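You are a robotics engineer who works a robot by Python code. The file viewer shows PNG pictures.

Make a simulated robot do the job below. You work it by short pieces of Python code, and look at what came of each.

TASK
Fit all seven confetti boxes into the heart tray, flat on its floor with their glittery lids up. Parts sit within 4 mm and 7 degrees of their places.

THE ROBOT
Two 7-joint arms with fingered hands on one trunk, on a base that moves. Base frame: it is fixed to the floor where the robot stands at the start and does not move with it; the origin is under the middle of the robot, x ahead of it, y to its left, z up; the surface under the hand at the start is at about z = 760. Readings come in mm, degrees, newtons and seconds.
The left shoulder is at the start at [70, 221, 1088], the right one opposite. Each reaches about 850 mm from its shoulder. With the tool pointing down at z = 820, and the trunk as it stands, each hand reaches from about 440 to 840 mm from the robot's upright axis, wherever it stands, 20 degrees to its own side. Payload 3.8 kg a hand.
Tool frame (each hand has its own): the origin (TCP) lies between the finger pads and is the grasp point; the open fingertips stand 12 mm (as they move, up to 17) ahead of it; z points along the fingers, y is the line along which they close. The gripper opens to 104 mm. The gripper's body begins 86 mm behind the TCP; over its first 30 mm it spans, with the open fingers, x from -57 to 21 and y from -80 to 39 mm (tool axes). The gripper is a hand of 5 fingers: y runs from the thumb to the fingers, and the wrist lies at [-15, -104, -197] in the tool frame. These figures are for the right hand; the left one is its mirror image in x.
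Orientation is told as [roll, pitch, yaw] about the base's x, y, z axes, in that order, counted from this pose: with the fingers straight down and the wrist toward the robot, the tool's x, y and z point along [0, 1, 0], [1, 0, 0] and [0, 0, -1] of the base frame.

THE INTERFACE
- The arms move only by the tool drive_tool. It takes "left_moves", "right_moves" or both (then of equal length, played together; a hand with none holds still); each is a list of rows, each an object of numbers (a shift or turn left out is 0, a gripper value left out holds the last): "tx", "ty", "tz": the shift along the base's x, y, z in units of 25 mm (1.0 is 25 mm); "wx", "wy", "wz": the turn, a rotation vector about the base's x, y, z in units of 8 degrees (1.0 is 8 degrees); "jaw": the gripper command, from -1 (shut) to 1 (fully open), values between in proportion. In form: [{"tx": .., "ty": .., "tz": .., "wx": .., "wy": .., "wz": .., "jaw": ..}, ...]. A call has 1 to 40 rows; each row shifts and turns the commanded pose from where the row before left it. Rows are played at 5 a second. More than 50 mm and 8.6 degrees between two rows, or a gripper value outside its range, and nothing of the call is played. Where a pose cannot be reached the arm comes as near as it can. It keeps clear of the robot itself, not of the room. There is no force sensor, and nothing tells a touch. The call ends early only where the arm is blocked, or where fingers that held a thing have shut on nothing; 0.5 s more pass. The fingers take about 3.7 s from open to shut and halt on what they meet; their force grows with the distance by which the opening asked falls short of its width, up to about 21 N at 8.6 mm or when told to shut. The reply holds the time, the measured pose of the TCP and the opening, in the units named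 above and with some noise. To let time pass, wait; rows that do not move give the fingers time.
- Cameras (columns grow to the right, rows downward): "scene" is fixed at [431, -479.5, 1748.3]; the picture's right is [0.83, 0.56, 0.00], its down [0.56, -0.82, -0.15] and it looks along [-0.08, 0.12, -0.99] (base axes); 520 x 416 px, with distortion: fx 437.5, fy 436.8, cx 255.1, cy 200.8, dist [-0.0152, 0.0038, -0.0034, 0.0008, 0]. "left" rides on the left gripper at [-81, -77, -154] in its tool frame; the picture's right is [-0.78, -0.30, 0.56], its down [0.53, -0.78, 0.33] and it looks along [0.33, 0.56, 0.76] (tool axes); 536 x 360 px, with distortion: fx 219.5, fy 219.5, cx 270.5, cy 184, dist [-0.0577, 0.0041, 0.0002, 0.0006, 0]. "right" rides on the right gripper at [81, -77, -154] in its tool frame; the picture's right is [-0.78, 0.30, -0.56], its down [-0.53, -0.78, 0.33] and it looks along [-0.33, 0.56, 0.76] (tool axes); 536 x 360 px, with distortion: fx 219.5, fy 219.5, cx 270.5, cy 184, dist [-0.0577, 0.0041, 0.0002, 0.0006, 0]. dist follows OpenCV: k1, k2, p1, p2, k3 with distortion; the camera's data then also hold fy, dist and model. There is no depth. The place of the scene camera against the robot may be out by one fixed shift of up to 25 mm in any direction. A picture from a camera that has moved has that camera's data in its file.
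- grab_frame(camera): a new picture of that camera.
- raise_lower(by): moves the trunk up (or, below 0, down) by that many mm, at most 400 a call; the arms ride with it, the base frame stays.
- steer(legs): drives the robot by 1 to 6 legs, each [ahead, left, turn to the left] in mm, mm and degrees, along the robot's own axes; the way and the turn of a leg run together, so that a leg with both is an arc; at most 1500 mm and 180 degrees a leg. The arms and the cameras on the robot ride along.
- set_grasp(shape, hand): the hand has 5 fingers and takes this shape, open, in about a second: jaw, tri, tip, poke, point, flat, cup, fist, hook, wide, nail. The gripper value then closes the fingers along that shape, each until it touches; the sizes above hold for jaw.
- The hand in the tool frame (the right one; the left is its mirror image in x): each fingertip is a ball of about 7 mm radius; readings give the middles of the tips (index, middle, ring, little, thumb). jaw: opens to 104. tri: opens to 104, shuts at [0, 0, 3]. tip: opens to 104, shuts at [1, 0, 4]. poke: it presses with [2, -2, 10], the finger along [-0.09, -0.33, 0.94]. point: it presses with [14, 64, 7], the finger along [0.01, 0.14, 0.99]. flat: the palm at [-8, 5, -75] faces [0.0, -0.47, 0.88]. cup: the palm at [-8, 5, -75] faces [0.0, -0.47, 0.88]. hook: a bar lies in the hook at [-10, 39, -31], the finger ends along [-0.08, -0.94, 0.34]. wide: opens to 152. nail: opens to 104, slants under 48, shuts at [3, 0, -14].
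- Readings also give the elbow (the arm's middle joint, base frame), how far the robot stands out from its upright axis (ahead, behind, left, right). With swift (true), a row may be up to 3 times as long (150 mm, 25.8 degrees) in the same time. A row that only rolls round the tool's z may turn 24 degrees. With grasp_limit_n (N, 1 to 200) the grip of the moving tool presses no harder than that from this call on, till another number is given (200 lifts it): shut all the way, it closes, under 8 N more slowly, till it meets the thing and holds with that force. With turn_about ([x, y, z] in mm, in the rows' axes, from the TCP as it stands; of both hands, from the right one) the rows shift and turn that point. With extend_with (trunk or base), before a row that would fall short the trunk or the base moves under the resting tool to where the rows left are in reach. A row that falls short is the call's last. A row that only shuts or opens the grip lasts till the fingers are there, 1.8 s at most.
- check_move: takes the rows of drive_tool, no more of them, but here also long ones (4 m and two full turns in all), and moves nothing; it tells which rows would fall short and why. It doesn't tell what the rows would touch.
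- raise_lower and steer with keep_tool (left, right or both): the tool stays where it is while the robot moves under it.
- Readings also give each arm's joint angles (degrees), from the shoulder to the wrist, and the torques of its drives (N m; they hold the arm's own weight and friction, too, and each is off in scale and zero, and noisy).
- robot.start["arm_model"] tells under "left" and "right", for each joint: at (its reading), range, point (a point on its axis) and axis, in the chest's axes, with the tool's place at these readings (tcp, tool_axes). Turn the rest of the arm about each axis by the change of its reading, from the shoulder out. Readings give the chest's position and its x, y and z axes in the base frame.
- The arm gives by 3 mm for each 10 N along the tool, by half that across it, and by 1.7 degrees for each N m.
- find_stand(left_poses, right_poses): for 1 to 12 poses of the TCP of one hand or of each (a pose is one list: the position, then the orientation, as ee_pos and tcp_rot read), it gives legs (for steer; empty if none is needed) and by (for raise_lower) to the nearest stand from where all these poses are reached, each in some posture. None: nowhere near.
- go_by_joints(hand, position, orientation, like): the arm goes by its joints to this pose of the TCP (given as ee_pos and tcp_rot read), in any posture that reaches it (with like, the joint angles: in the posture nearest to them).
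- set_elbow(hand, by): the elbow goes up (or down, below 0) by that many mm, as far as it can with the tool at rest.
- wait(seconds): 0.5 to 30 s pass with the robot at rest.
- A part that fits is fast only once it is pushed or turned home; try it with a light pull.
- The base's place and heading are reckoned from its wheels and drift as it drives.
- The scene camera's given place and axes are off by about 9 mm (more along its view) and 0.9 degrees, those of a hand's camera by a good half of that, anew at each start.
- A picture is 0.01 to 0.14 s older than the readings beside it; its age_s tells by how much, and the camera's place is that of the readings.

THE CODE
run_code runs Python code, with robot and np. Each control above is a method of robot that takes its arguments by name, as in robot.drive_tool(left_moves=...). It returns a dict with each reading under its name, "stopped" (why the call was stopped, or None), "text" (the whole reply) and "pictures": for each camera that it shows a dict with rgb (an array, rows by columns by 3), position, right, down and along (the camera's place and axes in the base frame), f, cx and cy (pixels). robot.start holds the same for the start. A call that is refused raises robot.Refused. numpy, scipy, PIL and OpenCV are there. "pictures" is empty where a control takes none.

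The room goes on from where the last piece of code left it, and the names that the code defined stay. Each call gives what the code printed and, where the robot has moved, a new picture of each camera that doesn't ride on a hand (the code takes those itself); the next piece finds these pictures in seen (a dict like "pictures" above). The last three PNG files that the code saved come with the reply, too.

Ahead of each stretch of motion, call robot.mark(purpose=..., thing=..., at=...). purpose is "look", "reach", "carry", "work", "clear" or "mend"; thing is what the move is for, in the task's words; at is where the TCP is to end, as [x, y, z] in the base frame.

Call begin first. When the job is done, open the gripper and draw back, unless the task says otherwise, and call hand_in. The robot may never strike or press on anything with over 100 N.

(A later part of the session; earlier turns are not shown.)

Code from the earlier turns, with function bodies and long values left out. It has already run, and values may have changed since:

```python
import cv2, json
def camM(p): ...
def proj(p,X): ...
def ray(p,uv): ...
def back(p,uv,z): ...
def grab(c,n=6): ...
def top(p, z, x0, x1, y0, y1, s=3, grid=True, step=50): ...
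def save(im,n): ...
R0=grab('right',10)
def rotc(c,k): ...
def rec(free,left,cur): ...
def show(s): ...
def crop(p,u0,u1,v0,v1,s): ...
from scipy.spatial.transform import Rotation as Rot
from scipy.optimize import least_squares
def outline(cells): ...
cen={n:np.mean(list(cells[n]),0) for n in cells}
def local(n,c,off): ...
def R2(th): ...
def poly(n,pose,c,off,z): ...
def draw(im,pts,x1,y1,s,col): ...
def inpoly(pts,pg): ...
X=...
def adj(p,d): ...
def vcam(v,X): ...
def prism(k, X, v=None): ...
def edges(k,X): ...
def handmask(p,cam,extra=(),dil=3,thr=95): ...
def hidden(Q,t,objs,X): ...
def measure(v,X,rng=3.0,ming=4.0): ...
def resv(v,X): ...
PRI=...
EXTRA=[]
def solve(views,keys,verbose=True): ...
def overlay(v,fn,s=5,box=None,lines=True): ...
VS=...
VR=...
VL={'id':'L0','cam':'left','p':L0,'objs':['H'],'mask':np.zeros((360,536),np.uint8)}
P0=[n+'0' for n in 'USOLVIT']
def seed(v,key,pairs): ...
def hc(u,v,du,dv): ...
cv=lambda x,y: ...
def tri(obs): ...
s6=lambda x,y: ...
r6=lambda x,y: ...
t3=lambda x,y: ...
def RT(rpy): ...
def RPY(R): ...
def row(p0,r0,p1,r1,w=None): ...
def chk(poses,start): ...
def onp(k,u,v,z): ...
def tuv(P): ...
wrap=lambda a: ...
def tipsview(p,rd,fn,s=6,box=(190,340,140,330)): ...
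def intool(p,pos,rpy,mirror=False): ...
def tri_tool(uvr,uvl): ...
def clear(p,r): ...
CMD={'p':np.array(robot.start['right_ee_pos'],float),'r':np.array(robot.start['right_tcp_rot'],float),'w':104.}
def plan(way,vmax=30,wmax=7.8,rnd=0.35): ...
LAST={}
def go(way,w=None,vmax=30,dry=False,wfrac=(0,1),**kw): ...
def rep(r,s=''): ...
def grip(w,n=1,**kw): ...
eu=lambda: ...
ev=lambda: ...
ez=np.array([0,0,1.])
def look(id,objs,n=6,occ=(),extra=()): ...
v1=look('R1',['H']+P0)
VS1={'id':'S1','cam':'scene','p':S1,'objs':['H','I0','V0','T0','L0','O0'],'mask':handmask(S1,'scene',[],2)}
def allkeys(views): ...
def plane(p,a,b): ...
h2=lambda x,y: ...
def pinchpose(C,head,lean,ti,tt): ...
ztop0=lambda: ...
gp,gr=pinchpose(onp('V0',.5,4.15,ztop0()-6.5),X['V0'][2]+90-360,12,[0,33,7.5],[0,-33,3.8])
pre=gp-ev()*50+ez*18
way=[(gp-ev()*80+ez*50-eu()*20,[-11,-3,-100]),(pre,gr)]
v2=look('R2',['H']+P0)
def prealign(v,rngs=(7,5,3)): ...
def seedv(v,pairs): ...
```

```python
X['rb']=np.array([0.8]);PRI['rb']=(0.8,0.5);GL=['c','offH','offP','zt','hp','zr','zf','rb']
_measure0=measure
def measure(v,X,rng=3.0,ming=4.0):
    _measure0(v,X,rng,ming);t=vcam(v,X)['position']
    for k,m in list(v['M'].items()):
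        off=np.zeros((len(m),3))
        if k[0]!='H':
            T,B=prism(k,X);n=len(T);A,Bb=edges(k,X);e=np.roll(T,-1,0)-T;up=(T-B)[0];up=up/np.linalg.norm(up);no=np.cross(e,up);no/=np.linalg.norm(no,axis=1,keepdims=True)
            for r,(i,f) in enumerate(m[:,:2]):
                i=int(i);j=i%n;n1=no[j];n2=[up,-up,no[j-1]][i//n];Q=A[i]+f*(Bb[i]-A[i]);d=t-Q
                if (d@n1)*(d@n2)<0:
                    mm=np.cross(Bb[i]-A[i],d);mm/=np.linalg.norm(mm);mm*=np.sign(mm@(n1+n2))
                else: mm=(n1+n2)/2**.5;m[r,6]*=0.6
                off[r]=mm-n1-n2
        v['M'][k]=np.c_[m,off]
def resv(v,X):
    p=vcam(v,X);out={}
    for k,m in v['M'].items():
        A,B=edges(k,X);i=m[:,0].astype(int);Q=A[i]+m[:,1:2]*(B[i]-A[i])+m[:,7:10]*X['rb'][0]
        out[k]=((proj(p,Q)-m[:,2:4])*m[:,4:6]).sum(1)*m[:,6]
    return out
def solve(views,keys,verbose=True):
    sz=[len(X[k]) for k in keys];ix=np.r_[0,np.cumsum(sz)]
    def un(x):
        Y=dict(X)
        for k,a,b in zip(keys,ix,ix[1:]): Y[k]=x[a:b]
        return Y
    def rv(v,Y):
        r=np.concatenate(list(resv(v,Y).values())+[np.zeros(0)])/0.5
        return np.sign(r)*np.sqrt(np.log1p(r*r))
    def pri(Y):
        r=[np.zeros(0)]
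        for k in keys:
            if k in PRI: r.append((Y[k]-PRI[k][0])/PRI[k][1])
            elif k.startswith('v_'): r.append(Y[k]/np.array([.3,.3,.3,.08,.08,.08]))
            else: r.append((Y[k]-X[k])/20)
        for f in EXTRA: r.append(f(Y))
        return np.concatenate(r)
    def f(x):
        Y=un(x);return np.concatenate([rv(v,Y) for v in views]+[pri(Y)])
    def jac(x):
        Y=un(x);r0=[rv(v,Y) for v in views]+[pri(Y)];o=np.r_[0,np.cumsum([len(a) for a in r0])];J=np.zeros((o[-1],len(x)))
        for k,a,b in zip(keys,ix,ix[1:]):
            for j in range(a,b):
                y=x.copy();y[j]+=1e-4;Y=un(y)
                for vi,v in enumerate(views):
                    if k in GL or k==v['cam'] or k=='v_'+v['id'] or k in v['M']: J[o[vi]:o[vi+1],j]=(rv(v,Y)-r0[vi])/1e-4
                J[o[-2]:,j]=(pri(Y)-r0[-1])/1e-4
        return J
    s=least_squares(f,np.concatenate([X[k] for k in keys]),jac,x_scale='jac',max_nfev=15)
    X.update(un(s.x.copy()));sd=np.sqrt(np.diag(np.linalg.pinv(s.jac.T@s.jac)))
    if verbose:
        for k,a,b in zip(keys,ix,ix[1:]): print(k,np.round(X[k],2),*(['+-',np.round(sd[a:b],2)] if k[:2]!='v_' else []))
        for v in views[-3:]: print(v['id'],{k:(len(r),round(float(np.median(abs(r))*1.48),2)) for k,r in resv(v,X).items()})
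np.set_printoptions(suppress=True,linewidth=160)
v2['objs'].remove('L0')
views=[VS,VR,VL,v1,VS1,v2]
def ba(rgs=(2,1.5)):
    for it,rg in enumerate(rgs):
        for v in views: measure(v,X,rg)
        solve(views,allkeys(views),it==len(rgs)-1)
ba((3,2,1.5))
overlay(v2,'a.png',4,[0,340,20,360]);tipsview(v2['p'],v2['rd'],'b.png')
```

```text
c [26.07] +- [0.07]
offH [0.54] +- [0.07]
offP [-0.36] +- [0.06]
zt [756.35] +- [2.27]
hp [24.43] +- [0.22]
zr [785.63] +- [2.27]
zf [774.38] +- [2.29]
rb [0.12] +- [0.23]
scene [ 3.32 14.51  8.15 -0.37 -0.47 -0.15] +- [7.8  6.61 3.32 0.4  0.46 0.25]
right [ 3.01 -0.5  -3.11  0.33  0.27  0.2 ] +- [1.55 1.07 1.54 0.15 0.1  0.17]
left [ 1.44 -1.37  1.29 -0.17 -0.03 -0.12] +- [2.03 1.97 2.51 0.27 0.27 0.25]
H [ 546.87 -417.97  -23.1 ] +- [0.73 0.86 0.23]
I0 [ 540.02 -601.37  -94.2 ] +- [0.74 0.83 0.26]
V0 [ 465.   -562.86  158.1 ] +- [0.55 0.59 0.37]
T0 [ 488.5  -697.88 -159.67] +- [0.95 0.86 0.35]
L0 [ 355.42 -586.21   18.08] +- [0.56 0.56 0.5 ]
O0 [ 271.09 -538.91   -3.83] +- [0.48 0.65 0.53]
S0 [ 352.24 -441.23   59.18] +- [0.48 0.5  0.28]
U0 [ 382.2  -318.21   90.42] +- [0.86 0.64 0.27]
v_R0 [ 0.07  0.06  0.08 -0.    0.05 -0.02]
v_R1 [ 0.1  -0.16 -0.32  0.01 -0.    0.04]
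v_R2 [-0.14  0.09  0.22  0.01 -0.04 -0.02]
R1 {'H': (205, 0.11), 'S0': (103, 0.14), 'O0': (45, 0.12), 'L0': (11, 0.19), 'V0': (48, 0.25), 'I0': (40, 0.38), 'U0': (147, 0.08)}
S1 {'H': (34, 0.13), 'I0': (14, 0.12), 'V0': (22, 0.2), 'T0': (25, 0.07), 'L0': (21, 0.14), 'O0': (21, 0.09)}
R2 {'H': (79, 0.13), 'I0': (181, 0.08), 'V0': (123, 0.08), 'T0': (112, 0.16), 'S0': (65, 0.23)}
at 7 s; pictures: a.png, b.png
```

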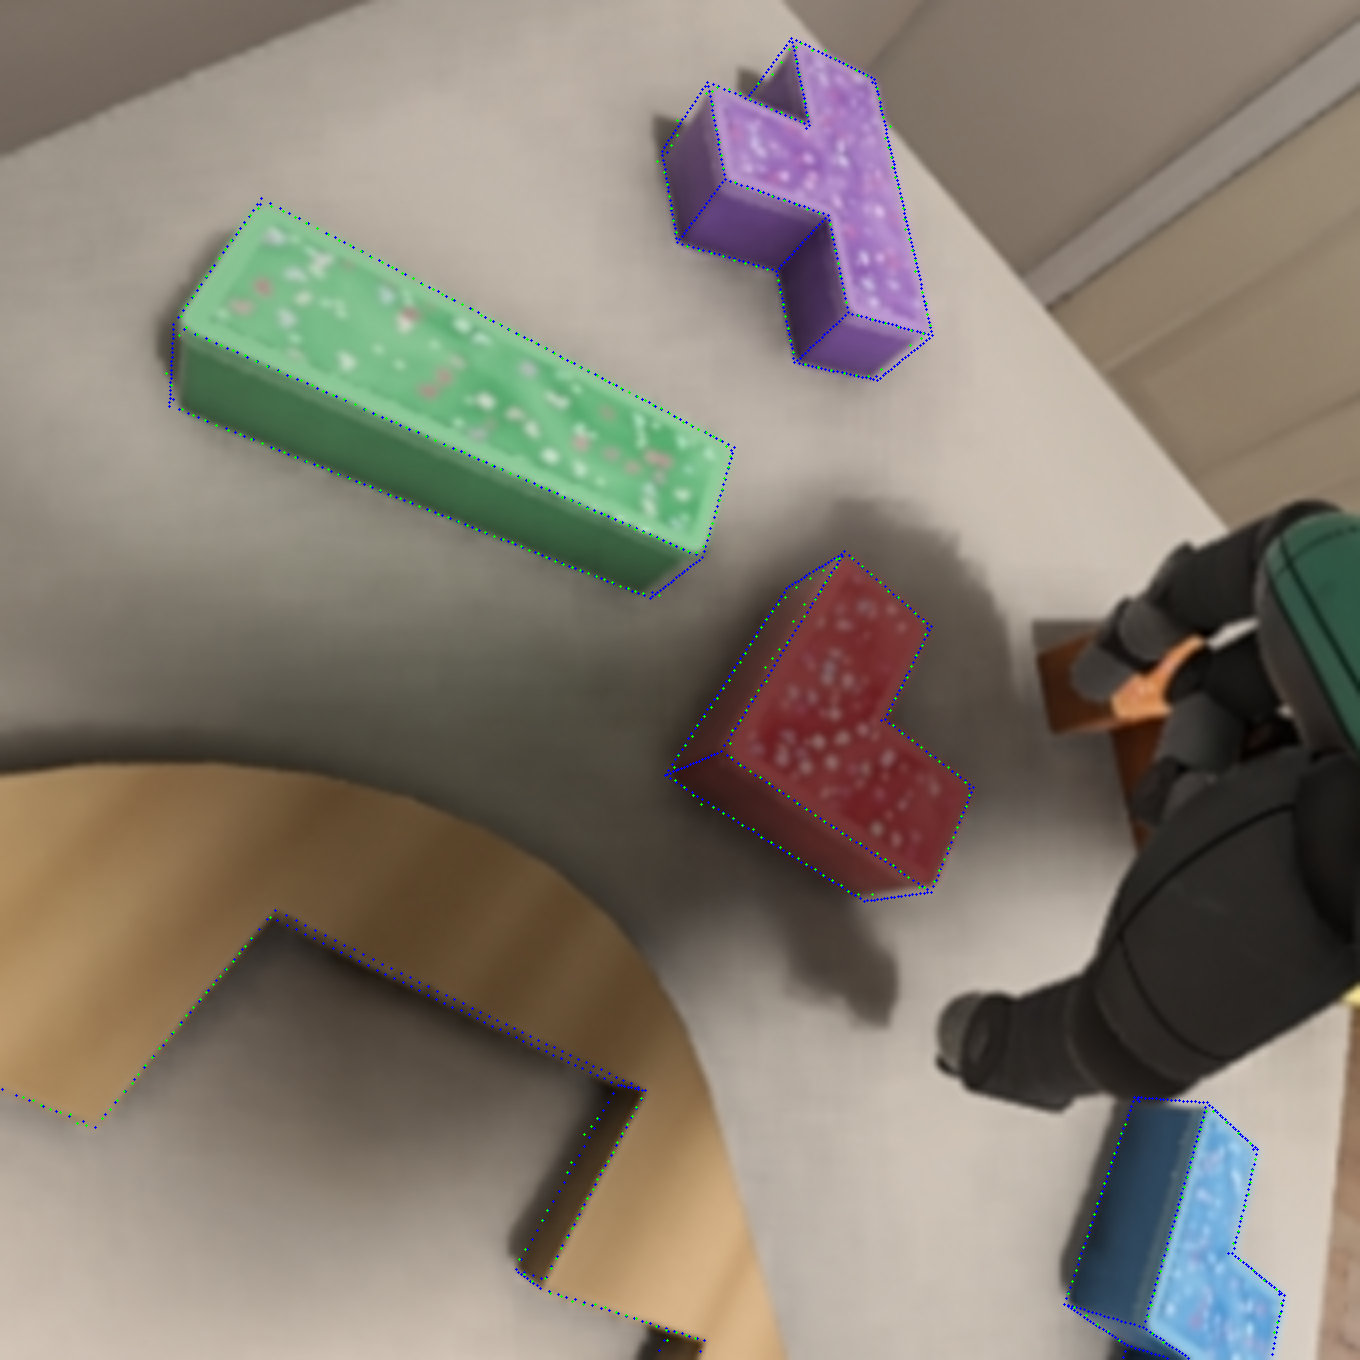

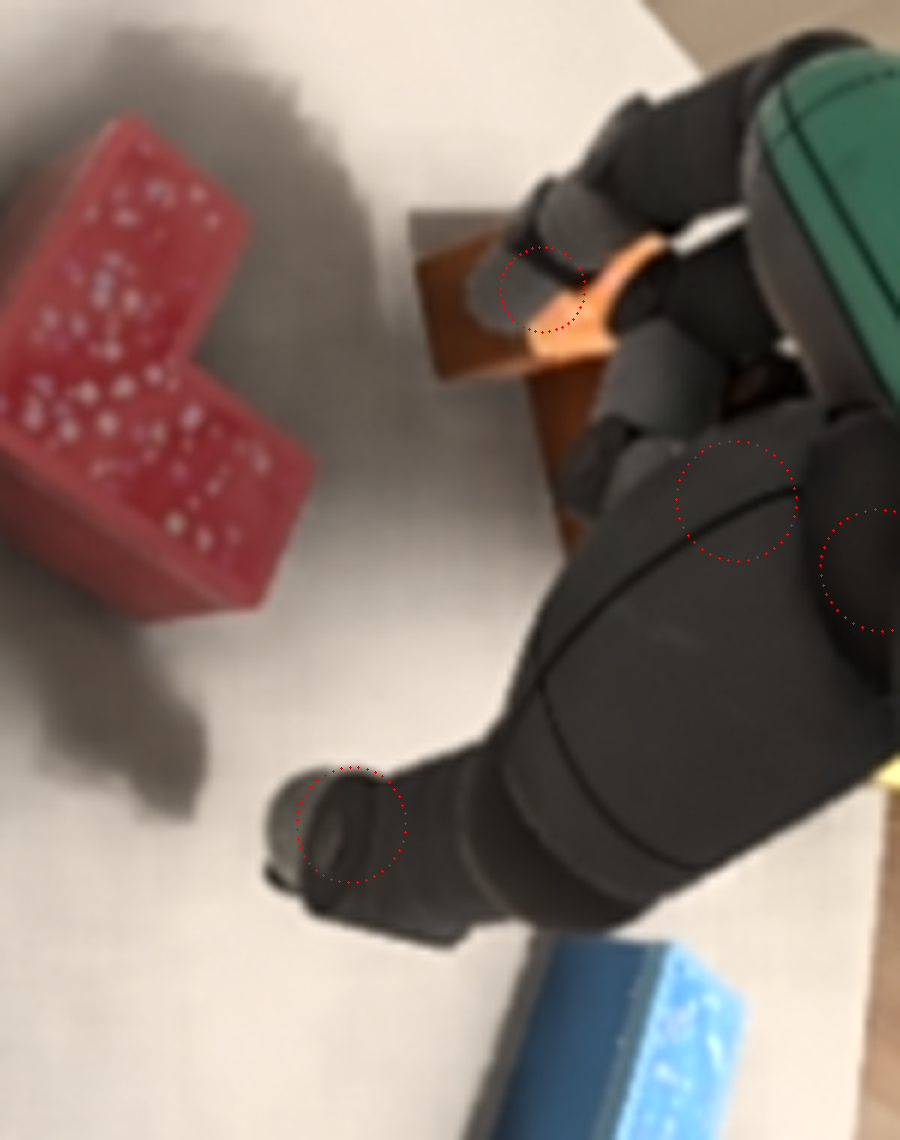

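```python
def mount(p,rd):
    R=RT(rd['right_tcp_rot']);K,D,Rc,t=camM(p);return R.T@(t-rd['right_ee_pos']),Rc@R
for p,rd in((R0,robot.start),(v1['p'],v1['rd']),(v2['p'],v2['rd'])):
    a,b=mount(p,rd);print(np.round(a,2),np.round(b.ravel(),4))
r=robot.grab_frame(camera='right');print(r['text']);print({k:v for k,v in r['pictures']['right'].items() if k!='rgb'});print(v2['p']['position'])
print(LAST['text'])
```

```text
[  80.    -76.86 -154.36] [-0.7762  0.2946 -0.5574 -0.5333 -0.7783  0.3312 -0.3363  0.5544  0.7613]
[  79.95  -76.79 -152.47] [-0.7763  0.2969 -0.5561 -0.5347 -0.7774  0.3313 -0.3339  0.5545  0.7622]
[  82.2   -78.2  -153.51] [-0.7768  0.2966 -0.5555 -0.5351 -0.7759  0.334  -0.3319  0.5567  0.7615]
taken
{'position': array([ 555.1, -509.1,  924.7]), 'right': array([-0.6922, -0.0096,  0.7217]), 'down': array([-0.2772,  0.9267, -0.2537]), 'along': array([-0.6663, -0.3758, -0.6441]), 'f': 219.5, 'cx': 270.5, 'cy': 184.0, 'fy': 219.5, 'dist': array([-0.0577,  0.0041,  0.0002,  0.0006,  0.    ]), 'model': 'radial', 'age_s': 0.03}
[ 555.1 -509.1  924.7]
time_s: 7.1
left_ee_pos: [494.6, -55.4, 1017.1]
left_tcp_rot: [0.1, 0.0, 0.0]
left_gripper_width: 103.7
left_shape: jaw
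left_fingertips: [[-5.7, 57.7, 3.3], [10.2, 58.7, 3.7], [28.0, 59.8, -0.1], [42.6, 57.5, -18.8], [-0.1, -59.1, 1.6]]
left_joint angles: [90.2, 8.2, -57.7, 103.2, 42.6, -115.1, 69.3]
left_joint torques: [16.89, -1.48, 8.21, 3.06, -0.51, 0.58, -0.01]
left_elbow: [359.0, 235.7, 1044.2]
right_ee_pos: [419.2, -547.6, 796.3]
right_tcp_rot: [-12.2, -3.0, -111.2]
right_gripper_width: 72.5
right_shape: tip
right_fingertips: [[-1.0, 44.1, 3.8], [-8.5, -4.0, -47.1], [-25.0, -6.4, -55.4], [-37.0, -8.4, -61.7], [0.2, -44.8, 3.8]]
right_joint angles: [56.3, 72.2, -50.5, 88.8, 48.1, -115.3, 114.4]
right_joint torques: [9.36, 9.3, 7.22, 1.17, -0.59, -0.48, 0.06]
right_elbow: [160.9, -492.4, 1023.5]
right joints allow a turn about the tool's z of: [0.0, -210.0]
trunk travel left (down, up): [-172.0, 284.0]
robot x, y, heading: [1.8, 0.7, -0.2]
stands out: [570.0, 316.0, 304.0, 606.0]
chest position: [31.0, 0.0, 1096.4]
chest axes: [[0.9777, 0.0, -0.2101], [0.0, 1.0, 0.0], [0.2101, 0.0, 0.9777]]
at 7 s; pictures: none, as the robot has not moved
```

```python
r=robot.wait(seconds=0.5);rep(r)
p=grab('right',4);print(p['position'],p['along']);a,b=mount(p,LAST);print(np.round(a,2),np.round(b.ravel(),4))
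tipsview(p,LAST,'b.png');tipsview(R0,robot.start,'a.png')
```

```text
t 7.6 stopped None 
 cmd [ 421.5 -547.1  796.8] [ -12.    -3.1 -110.9] meas [418.4, -546.9, 795.4] [-12.1, -3.0, -111.1] w 72.5 
 tips [[-1.0, 44.1, 3.8], [-8.5, -4.0, -47.1], [-25.0, -6.4, -55.4], [-37.0, -8.4, -61.7], [0.2, -44.8, 3.8]] 
 q [56.2, 72.4, -50.5, 89.0, 48.1, -115.2, 114.4] tq [9.26, 9.0, 7.3, 1.26, -0.43, -0.47, -0.04]
[ 552.8 -509.3  925. ] [-0.6654 -0.3787 -0.6433]
[  81.32  -76.57 -154.26] [-0.7758  0.2962 -0.5571 -0.5362 -0.7749  0.3347 -0.3326  0.5584  0.76  ]
at 8 s; pictures: scene, b.png, a.png
```

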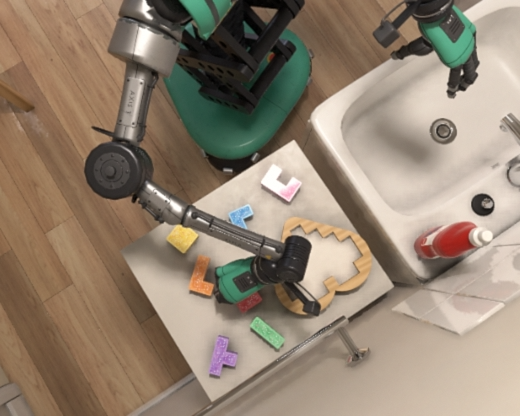

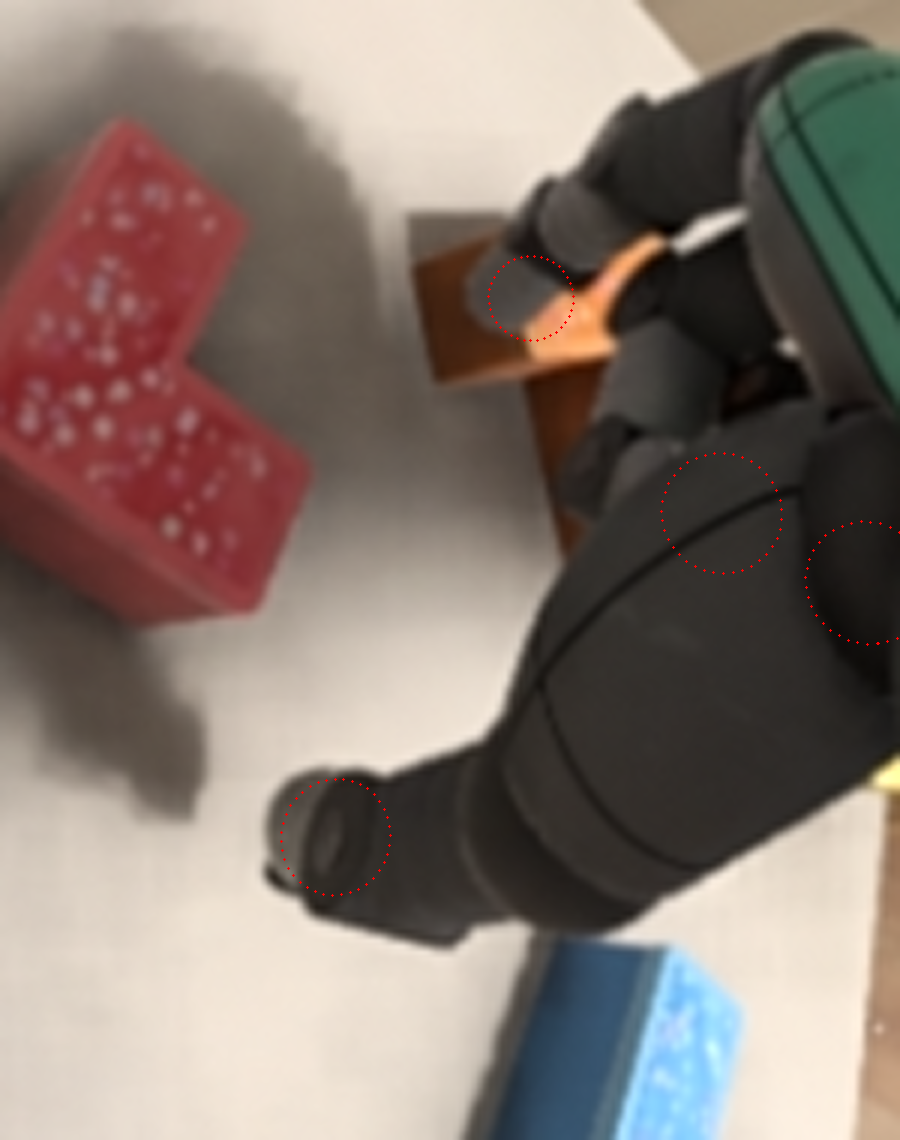

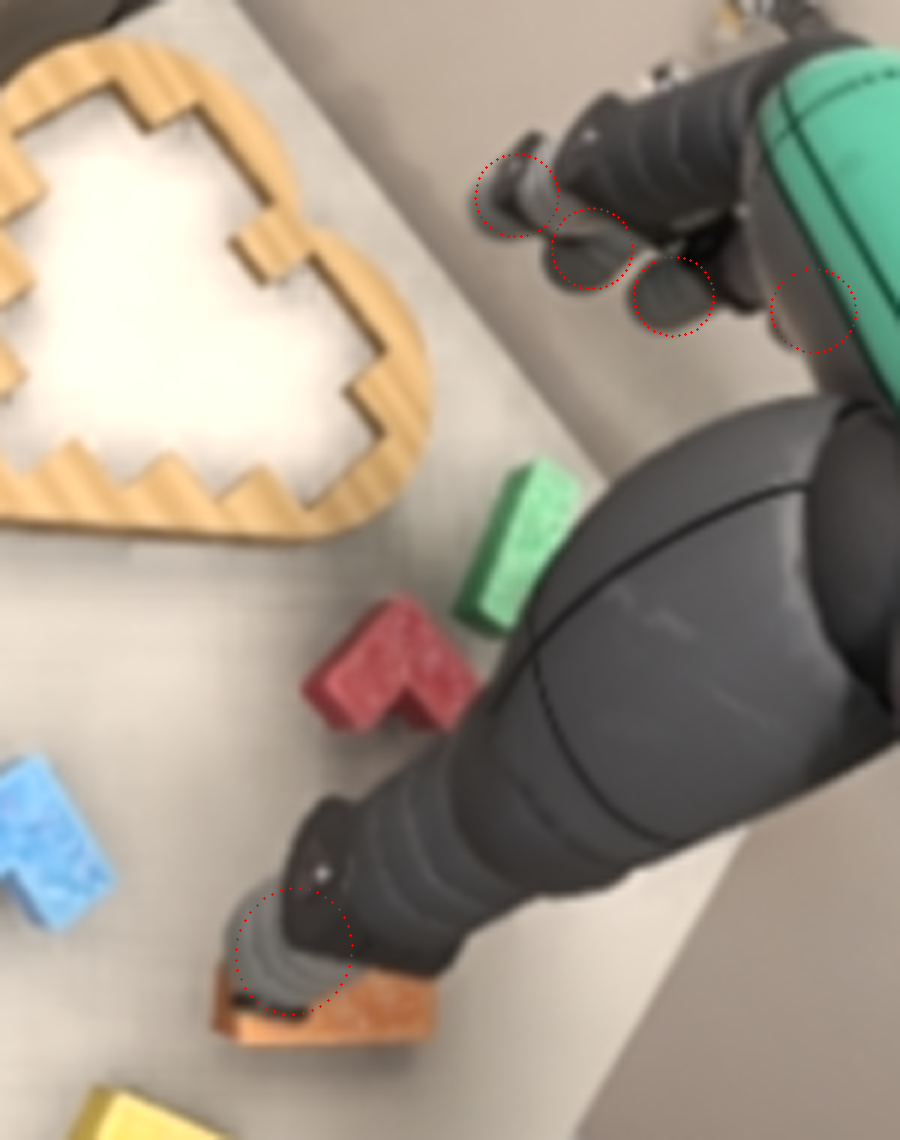

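```python
VSIG=np.array([.7,.7,.7,.1,.1,.1])
for v in views:
    if 'v_'+v['id'] in X: PRI['v_'+v['id']]=(0,VSIG)
PRI['zt']=(758.5,1.5)
MT=np.array([81.,-77,-154]);MR=np.array([[-.7763,.2962,-.5566],[-.5343,-.7771,.3326],[-.3340,.5556,.7614]]);U_,_,V_=np.linalg.svd(MR);MR=U_@V_
def tcpof(v):
    K,D,Rc,t=camM(adj(v['p'],X['v_'+v['id']]));R=Rc.T@MR;return t-R@MT,R
def look(id,objs,n=4,occ=(),extra=(),thr=62):
    p=grab('right',n);v={'id':id,'cam':'right','p':p,'objs':list(objs),'occ':list(occ),'mask':handmask(p,'right',extra,thr=thr),'rd':dict(LAST),'cmd':(CMD['p'].copy(),CMD['r'].copy())}
    X['v_'+id]=np.zeros(6);PRI['v_'+id]=(0,VSIG)
    t,R=tcpof(v);q=vcam(v,X)
    for i,base in((0,(8,48,-60)),(4,(8,-35,-70))):
        tp=np.array(LAST['right_fingertips'][i])
        for f in np.linspace(0,.5,6):
            W=R@(tp+(np.array(base)-tp)*f)+t;uv=proj(q,W);cv2.circle(v['mask'],(int(uv[0]),int(uv[1])),int(219*(8+4*f)/np.linalg.norm(W-q['position'])+4),1,-1)
    return v
def prealign(v,rngs=(4,2.5),keys=()):
    k='v_'+v['id'];PRI[k]=(0,VSIG*2)
    for rg in rngs: measure(v,X,rg);solve([v],[k]+list(keys),False)
    PRI[k]=(0,VSIG)
solve(views,allkeys(views),False);print(X['zt'],X['right'],X['V0'])
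def rebase(v=None):
    if v is None: CMD['p']=np.array(LAST['right_ee_pos'],float);CMD['r']=np.array(LAST['right_tcp_rot'],float)
    else:
        t,R=tcpof(v);CMD['p']=t;CMD['r']=RPY(R)
gp,gr=pinchpose(onp('V0',.5,4.15,ztop0()-7),X['V0'][2]+90-360,12,[0,33,4.5],[0,-33,4]);print(gp,gr,clear(gp,gr))
rebase()
way=[(gp-ev()*28+ez*3,gr),(gp,gr)]
go(way,dry=True,vmax=20)
go(way,vmax=20,w=66)
v3=look('R3',['H','I0','V0','T0','S0']);prealign(v3);t,R=tcpof(v3);print(t,RPY(R),X['v_R3'])
overlay(v3,'a.png',4,[0,340,20,360])
```

```text
[757.57166701] [ 3.83907061 -0.74684548 -3.82068757  0.31754472  0.24626823  0.21605395] [ 464.88591423 -562.75902175  158.08974146]
[ 468.53005048 -568.87232912  779.15547172] [ -12.00033437   -0.42456541 -111.82001269] {'rail': np.float64(12.059759084849453), 'wall': np.float64(27.231320456138036), 'bottle': np.float64(194.5250991311534)}
5 rows {'rail': 12, 'wall': 27, 'bottle': 195} every row is in reach
5 rows {'rail': 12, 'wall': 27, 'bottle': 195} t 9.0 stopped None 
 cmd [ 468.5 -568.9  779.2] [ -12.    -0.4 -111.8] meas [471.6, -570.3, 780.1] [-12.1, -0.6, -111.6] w 65.0 
 tips [[0.4, 39.9, 3.6], [-9.7, -3.6, -45.9], [-25.0, -6.4, -55.4], [-37.0, -8.4, -61.7], [0.4, -40.3, 2.8]] 
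 q [63.4, 61.3, -51.5, 69.3, 40.8, -110.9, 104.9] tq [11.49, 8.09, 6.36, 1.84, -0.59, -0.4, 0.05]
[ 472.45746038 -570.17339983  779.28387463] [ -12.04487996   -0.57528073 -111.54918883] [-0.80633604 -1.2208402  -0.31728718  0.05717283  0.03746365 -0.0069152 ]
at 9 s; pictures: scene, a.png
```

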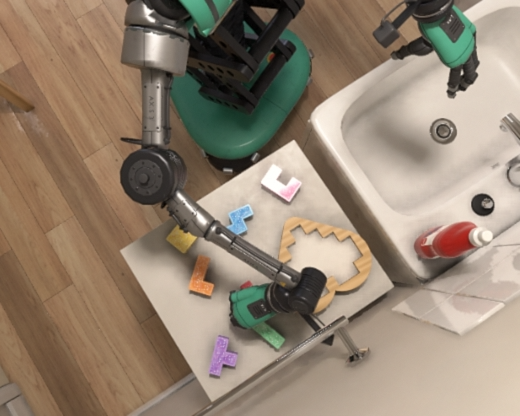

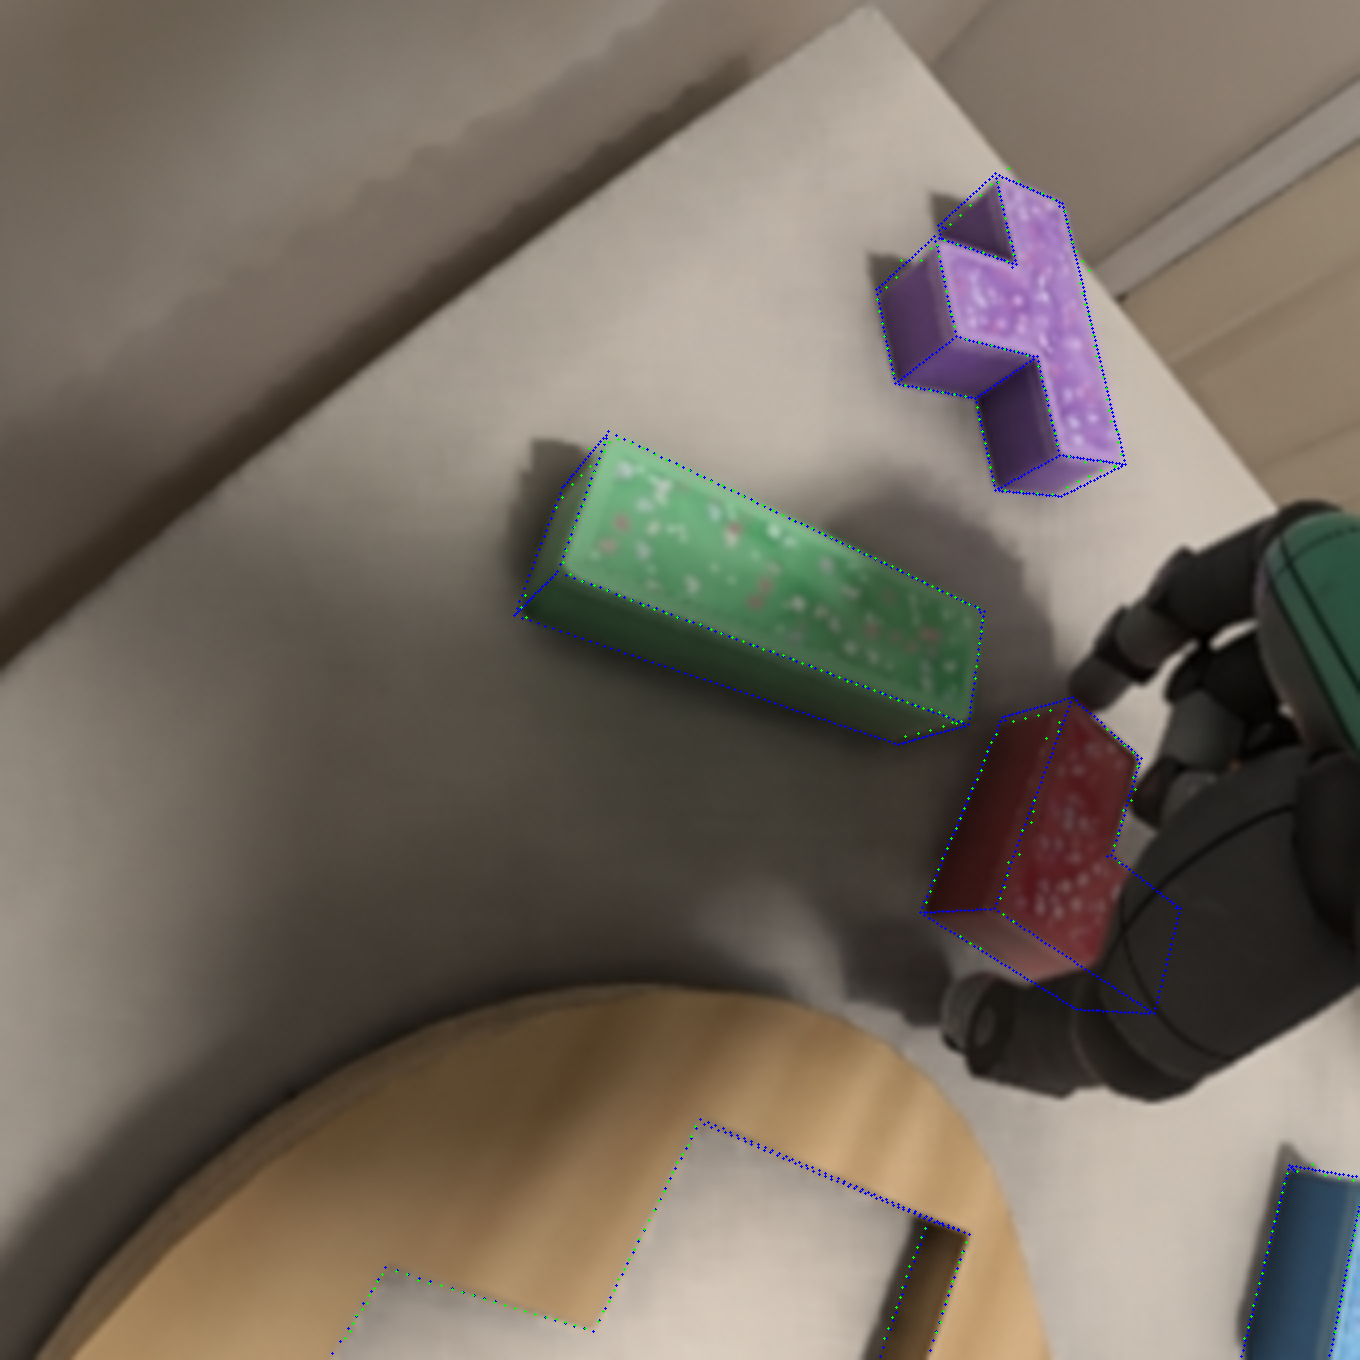

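```python
CMD['p']=CMD['p']+[3.1,-.2,1.4];CMD['r']=CMD['r']+[.1,-.1,.2]
views.append(v3)
go([(CMD['p']-ev()*3.5,CMD['r'])],w=58,grasp_limit_n=12)
grip(0)
v4=look('R4',['H','I0','Vh4','T0','S0']);X['Vh4']=np.r_[X['V0'],ztop0(),0,0];prealign(v4,keys=['Vh4']);t,R=tcpof(v4);print(t,RPY(R),X['Vh4'],X['V0'],ztop0())
overlay(v4,'a.png',8,[190,340,150,310])
```

```text
1 rows {'rail': 10, 'wall': 25, 'bottle': 193} t 9.7 stopped None 
 cmd [ 468.4 -567.7  780.6] [ -11.9   -0.5 -111.6] meas [467.4, -568.3, 780.1] [-12.1, -0.7, -111.6] w 57.7 
 tips [[-0.6, 35.6, 4.2], [-9.1, -3.9, -47.1], [-25.8, -6.3, -55.5], [-37.0, -8.4, -61.7], [0.0, -37.0, 3.4]] 
 q [62.6, 62.0, -51.3, 70.6, 41.3, -111.1, 105.6] tq [12.18, 7.57, 6.36, 1.19, -0.53, -0.49, -0.03]
grip t 11.1 stopped None 
 cmd [ 468.4 -567.7  780.6] [ -11.9   -0.5 -111.6] meas [467.5, -568.3, 780.2] [-12.1, -0.7, -111.6] w 45.3 
 tips [[0.4, 28.9, 4.1], [-9.4, -4.0, -52.8], [-25.2, -7.1, -61.4], [-36.0, -7.1, -65.5], [0.3, -31.6, 2.3]] 
 q [62.6, 62.0, -51.3, 70.6, 41.3, -111.1, 105.6] tq [11.82, 7.69, 6.31, 1.59, -0.59, -0.5, -0.01]
[ 469.29699009 -568.95340735  778.73247223] [ -11.97953748   -0.62236923 -111.52129584] [ 469.83119576 -561.21451854  155.87951405  785.81719172    5.77365504    4.90655668] [ 464.88591423 -562.75902175  158.08974146] 781.9984637075161
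at 11 s; pictures: scene, a.png
```

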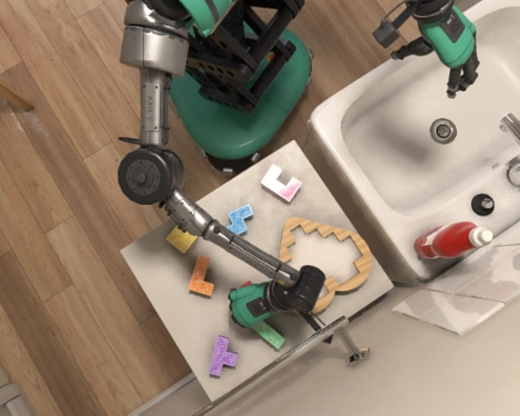

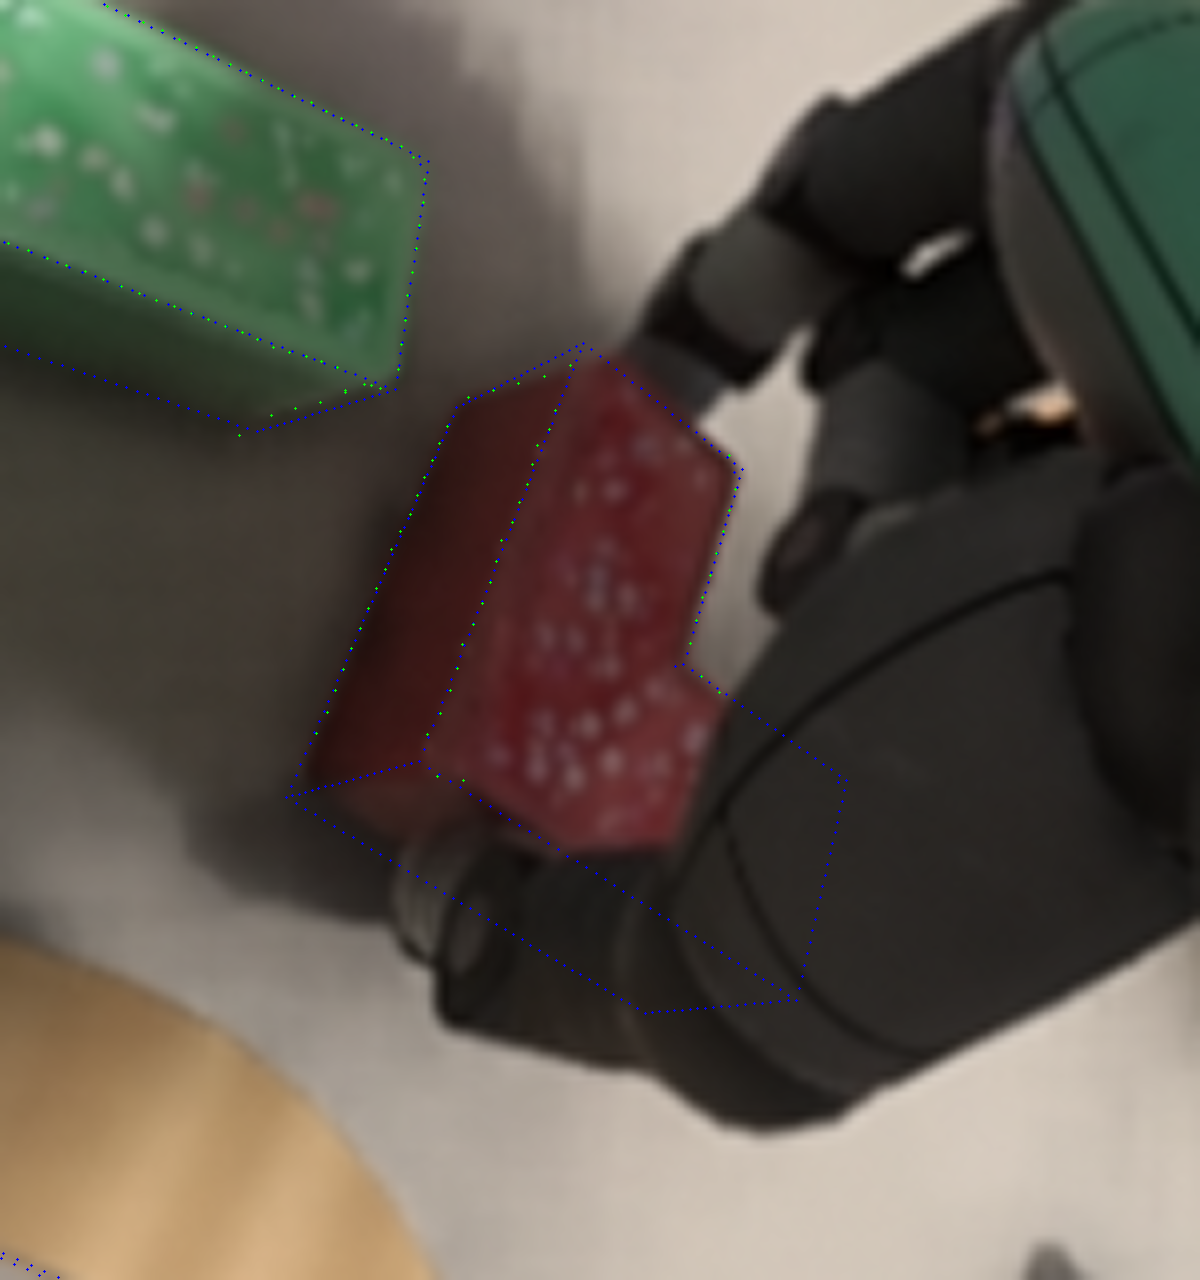

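```python
def hframe(q): return np.array([q[0],q[1],q[3]]),Rot.from_rotvec(np.radians([q[4],q[5],0])).as_matrix()@R2(q[2])
def hparam(o,R):
    z=R[:,2];ax=np.cross(ez,z);s=np.linalg.norm(ax);rv=ax/s*np.arcsin(s) if s>1e-9 else np.zeros(3)
    Q=Rot.from_rotvec(rv).as_matrix().T@R
    return np.array([o[0],o[1],np.degrees(np.arctan2(Q[1,1],Q[0,1])),o[2],*np.degrees(rv[:2])])
HELD={}
def sethold(q,t,R):
    o,Rp=hframe(q);HELD['o']=R.T@(o-t);HELD['R']=R.T@Rp
def heldq(t,R): return hparam(R@HELD['o']+t,R@HELD['R'])
def slot(n,du=0,dv=0,zb=None,dth=0):
    # top-centre frame of box n with its bottom at zb
    o=onp('H',*cen[n],(X['zf'][0] if zb is None else zb)+X['hp'][0])+eu()*du+ev()*dv
    return o,R2(X['H'][2]+dth)
def toolfor(o,Rp):
    R=Rp@HELD['R'].T;return o-R@HELD['o'],RPY(R)
t,R=tcpof(v4);sethold(np.r_[X['V0'],ztop0(),0,0],t,R)
hp_,hr_=toolfor(*slot('V',6,-6,X['zr'][0]+10));print(hp_,hr_)
p0=CMD['p'].copy();r0=CMD['r'].copy()
way=[(p0-ev()*25+ez*4,r0),(p0-ev()*55+ez*20,r0),(p0-ev()*80+ez*60-eu()*25,[-12,0,-95]),(hp_-ev()*45+ez*20+eu()*40,[-12,0,40]),(hp_,hr_)]
go(way,dry=True)
robot.mark(purpose='carry',thing='red V confetti box',at=[float(x) for x in toolfor(*slot('V'))[0]])
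go(way)
v5=look('R5',['H','Vh5']);X['Vh5']=heldq(*tcpof(v5))
overlay(v5,'a.png',4,[0,380,20,360])
```

```text
[ 590.43226949 -372.55459694  818.1166243 ] [-11.97953748  -0.62236923  67.26808051]
27 rows {'rail': 11, 'wall': 28, 'bottle': 67} every row is in reach
27 rows {'rail': 11, 'wall': 28, 'bottle': 67} t 17.0 stopped None 
 cmd [ 590.4 -372.6  818.1] [-12.   -0.6  67.3] meas [591.3, -370.9, 818.2] [-12.1, -0.6, 66.9] w 45.1 
 tips [[0.4, 28.9, 4.1], [-9.2, -3.1, -59.0], [-25.1, -5.4, -65.1], [-36.6, -7.0, -70.2], [0.3, -31.6, 2.3]] 
 q [62.6, 64.2, -47.5, 78.3, 102.1, -65.1, -69.5] tq [12.81, 6.29, 8.09, 1.92, 0.69, 0.41, -0.03]
at 17 s; pictures: scene, a.png
```

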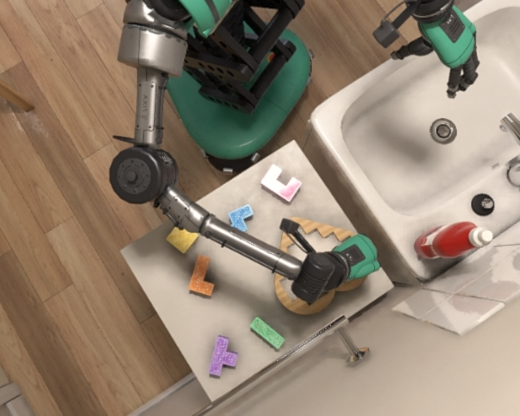

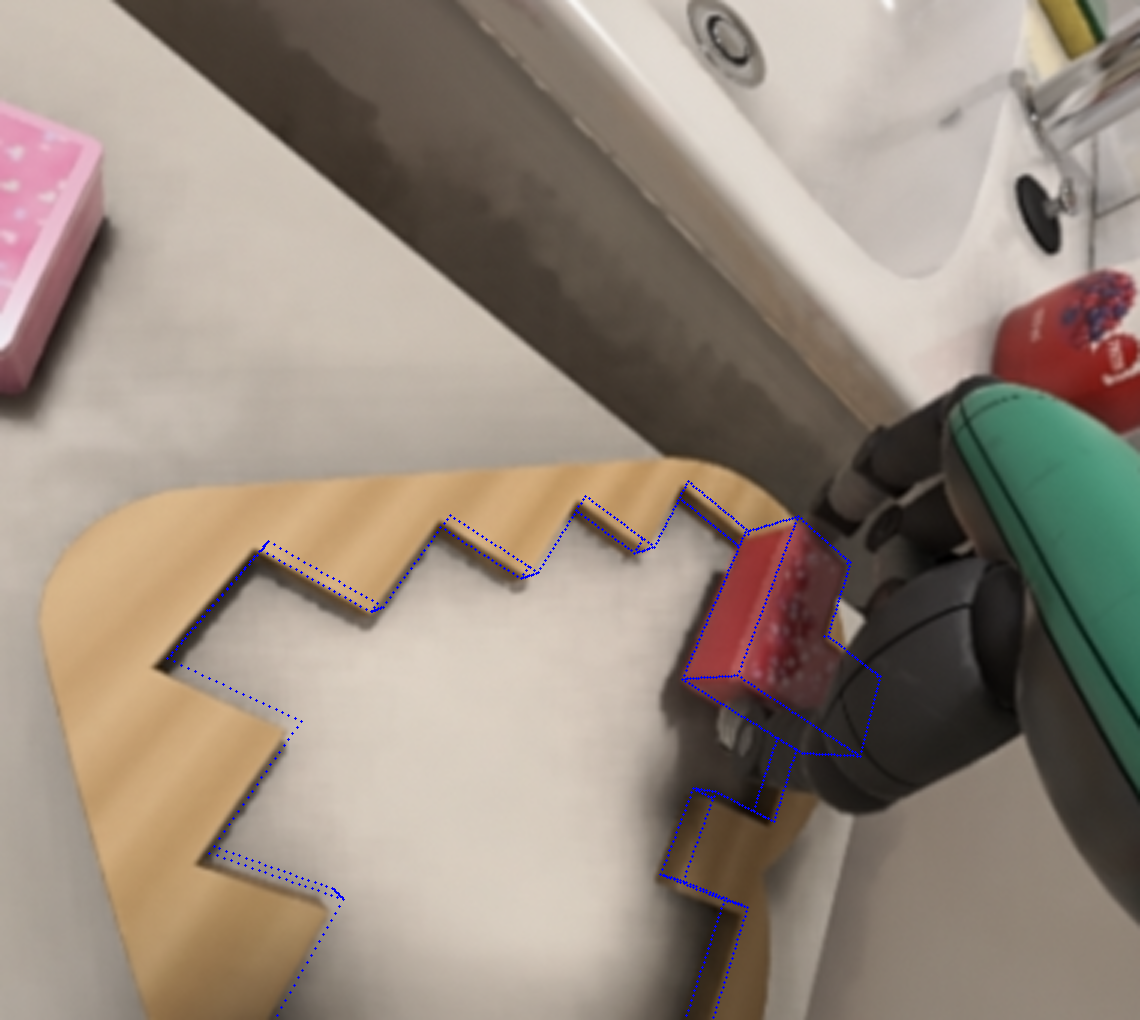

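```python
def coarse(v,ks,span=4,step=1,zspan=2):
    # best world shift of objects ks to match image gradients
    p=vcam(v,X);t=p['position'];im=cv2.GaussianBlur(v['p']['rgb'],(0,0),0.7);H,W=im.shape[:2]
    gx=cv2.Sobel(im,-1,1,0)/8;gy=cv2.Sobel(im,-1,0,1)/8;Qs=[];Ns=[]
    for k in ks:
        A,B=edges(k,X);n=len(A)//3
        for a,b in zip(A[:2*n],B[:2*n]):
            Q=a+np.linspace(.1,.9,max(3,int(np.linalg.norm(b-a)/3)))[:,None]*(b-a);Q=Q[~hidden(Q,t,v['objs']+v['occ'],X)]
            if not len(Q): continue
            uv=proj(p,Q);ok=(uv[:,0]>8)&(uv[:,0]<W-9)&(uv[:,1]>8)&(uv[:,1]<H-9);Q=Q[ok];uv=uv[ok]
            Q=Q[v['mask'][uv[:,1].astype(int),uv[:,0].astype(int)]==0]
            if not len(Q): continue
            d=proj(p,Q+(b-a)*.01)-proj(p,Q);d/=np.linalg.norm(d,axis=1,keepdims=True);Qs.append(Q);Ns.append(d[:,::-1]*[-1,1])
    Q=np.concatenate(Qs);N=np.concatenate(Ns);best=(-1,None)
    for dx in np.arange(-span,span+.01,step):
        for dy in np.arange(-span,span+.01,step):
            for dz in np.arange(-zspan,zspan+.01,step):
                uv=proj(p,Q+[dx,dy,dz]).astype(np.float32)[None]
                g=cv2.remap(gx,uv[...,0],uv[...,1],1)[0]*N[:,:1]+cv2.remap(gy,uv[...,0],uv[...,1],1)[0]*N[:,1:]
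                s=np.sqrt(np.linalg.norm(g,axis=1)).mean()
                if s>best[0]: best=(s,np.array([dx,dy,dz]))
    return best[1]
def align(v):
    allo=v['objs'];oc=v['occ'];v['objs']=[k for k in allo if k[1:2]!='h'];v['occ']=oc+[k for k in allo if k[1:2]=='h']
    d=coarse(v,v['objs']);X['v_'+v['id']]=X['v_'+v['id']]-np.r_[camM(v['p'])[2]@d,0,0,0]
    prealign(v,(2.5,1.5));v['objs']=allo;v['occ']=oc
    print('align',d,np.round(X['v_'+v['id']],2),{k:(len(r),round(float(np.median(abs(r))*1.48),2)) for k,r in resv(v,X).items()})
def fitheld(v,k,sig=(1.5,1.5,2,.4,.5,.5),rngs=(2,1.5)):
    q=heldq(*tcpof(v));X[k]=q.copy();PRI[k]=(q,np.array(sig))
    for rg in rngs: measure(v,X,rg);solve([v],[k],False)
    r=resv(v,X)[k];print('held change',np.round(X[k]-q,2),len(r),round(float(np.median(abs(r))*1.48),2));report(k)
def report(k):
    n=k[0]
    if k[1]=='h':
        o,R=hframe(X[k]);b=o-R[:,2]*X['hp'][0];d=tuv(b)-tuv(onp('H',*cen[n],0));zz=prism(k,X)[1][:,2]
        print(k,'bottom du,dv',np.round(d[:2],2),'dth',round(wrap(X[k][2]-X['H'][2]),2),'above floor',np.round([zz.min()-X['zf'][0],zz.max()-X['zf'][0]],1),'tilt',np.round(X[k][4:],1))
    else:
        d=tuv([*X[k][:2],0])-tuv(onp('H',*cen[n],0));print(k,'du,dv',np.round(d[:2],2),'dth',round(wrap(X[k][2]-X['H'][2]),2))
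v5['objs']=['H','U0','Vh5'];align(v5)
v5['objs']=['H','U0'];v5['occ']=['Vh5'];X['Vh5']=heldq(*tcpof(v5));views.append(v5);ba((1.5,1.5))
overlay(v5,'a.png',4,[0,380,20,360])
```

```text
align [-2. -2. -1.] [ 1.64 -1.55  1.5  -0.06  0.04  0.01] {'H': (235, 0.25), 'U0': (69, 0.15)}
c [25.93] +- [0.06]
offH [0.59] +- [0.04]
offP [-0.32] +- [0.05]
zt [757.95] +- [1.3]
hp [24.51] +- [0.18]
zr [787.21] +- [1.31]
zf [775.76] +- [1.32]
rb [0.25] +- [0.2]
scene [ 3.3  14.78 10.34 -0.37 -0.51 -0.05] +- [7.72 6.32 2.97 0.39 0.46 0.19]
right [ 4.24 -1.21 -2.79  0.22  0.28  0.28] +- [0.95 0.57 1.03 0.12 0.08 0.13]
left [ 2.58 -2.25  0.95 -0.14  0.06 -0.06] +- [1.91 1.79 2.38 0.25 0.26 0.23]
H [ 545.78 -418.79  -23.19] +- [0.45 0.47 0.17]
I0 [ 538.6  -601.45  -94.29] +- [0.61 0.56 0.2 ]
V0 [ 464.01 -562.9   158.07] +- [0.5  0.47 0.32]
T0 [ 487.24 -697.46 -159.79] +- [0.82 0.73 0.27]
L0 [ 354.82 -586.05   17.99] +- [0.61 0.65 0.47]
O0 [ 270.88 -538.8    -3.91] +- [0.61 0.74 0.51]
S0 [ 351.96 -441.54   59.07] +- [0.45 0.5  0.23]
U0 [ 382.09 -319.07   90.34] +- [0.58 0.54 0.21]
v_R0 [-0.1   0.5   0.39 -0.03  0.   -0.02]
v_R1 [-0.26  0.32 -0.69 -0.02  0.03  0.01]
v_R2 [ 0.28  0.4   0.3   0.01 -0.04 -0.02]
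v_R3 [-0.31 -0.91 -0.26  0.06  0.03  0.02]
v_R5 [ 0.62 -0.37  0.18 -0.02 -0.    0.03]
R2 {'H': (79, 0.15), 'I0': (180, 0.08), 'V0': (122, 0.09), 'T0': (114, 0.18), 'S0': (64, 0.2)}
R3 {'H': (72, 0.13), 'I0': (113, 0.12), 'V0': (47, 0.11), 'T0': (102, 0.17), 'S0': (48, 0.14)}
R5 {'H': (267, 0.18), 'U0': (69, 0.08)}
at 17 s; pictures: a.png
```

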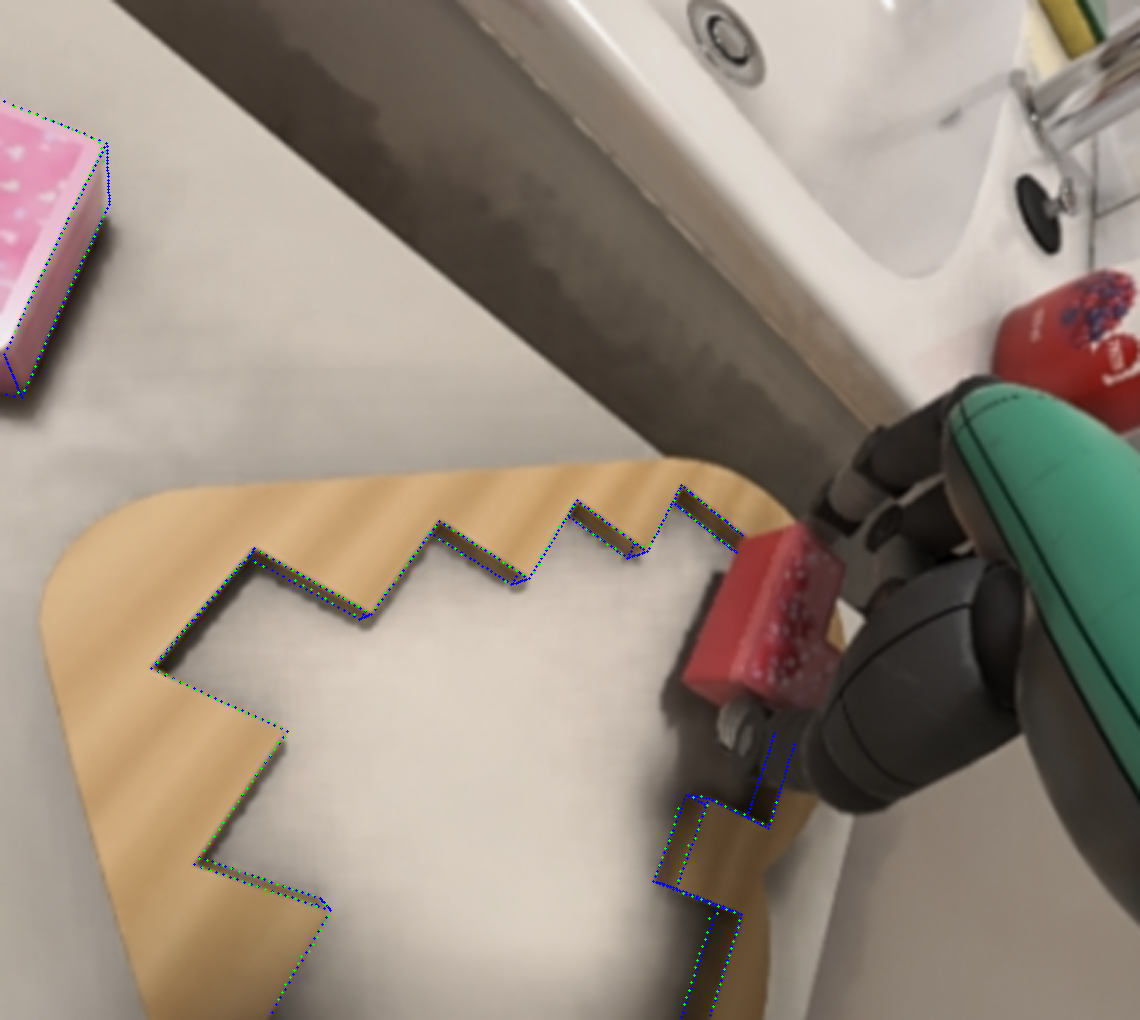

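```python
v4['objs']=['H','I0','T0','S0'];v4['occ']=['V0'];prealign(v4,(2,1.5))
sethold(np.r_[X['V0'],ztop0(),0,0],*tcpof(v4))
v5['objs']=['H','U0','Vh5'];v5['occ']=[]
fitheld(v5,'Vh5');overlay(v5,'a.png',10,[200,320,160,290])
fitheld(v5,'Vh5',(1.5,1.5,2,1,4,4));overlay(v5,'b.png',10,[200,320,160,290])
def side(vs,box,s,fn):
    ims=[crop(v['p'],*box,s) for v in vs];ims=[255*np.clip(i/np.percentile(i,97),0,1)**.7 for i in ims];o=np.hstack(ims)
    o[::s*10]=(0,255,255);o[:,::s*10]=(0,255,255);save(o,fn)
side([v3,v4,v5],(220,290,180,270),8,'c.png')
```

```text
held change [-0.53 -0.92  0.47 -0.07  0.12  0.63] 51 0.26
Vh5 bottom du,dv [ 5.4  -4.81] dth 0.28 above floor [21.6 22.1] tilt [-0.1  0.5]
held change [-0.31 -0.82 -0.05 -0.11  0.16  2.81] 50 0.1
Vh5 bottom du,dv [ 5.57 -5.51] dth -0.23 above floor [20.4 23.1] tilt [-0.   2.7]
at 17 s; pictures: a.png, b.png, c.png
```

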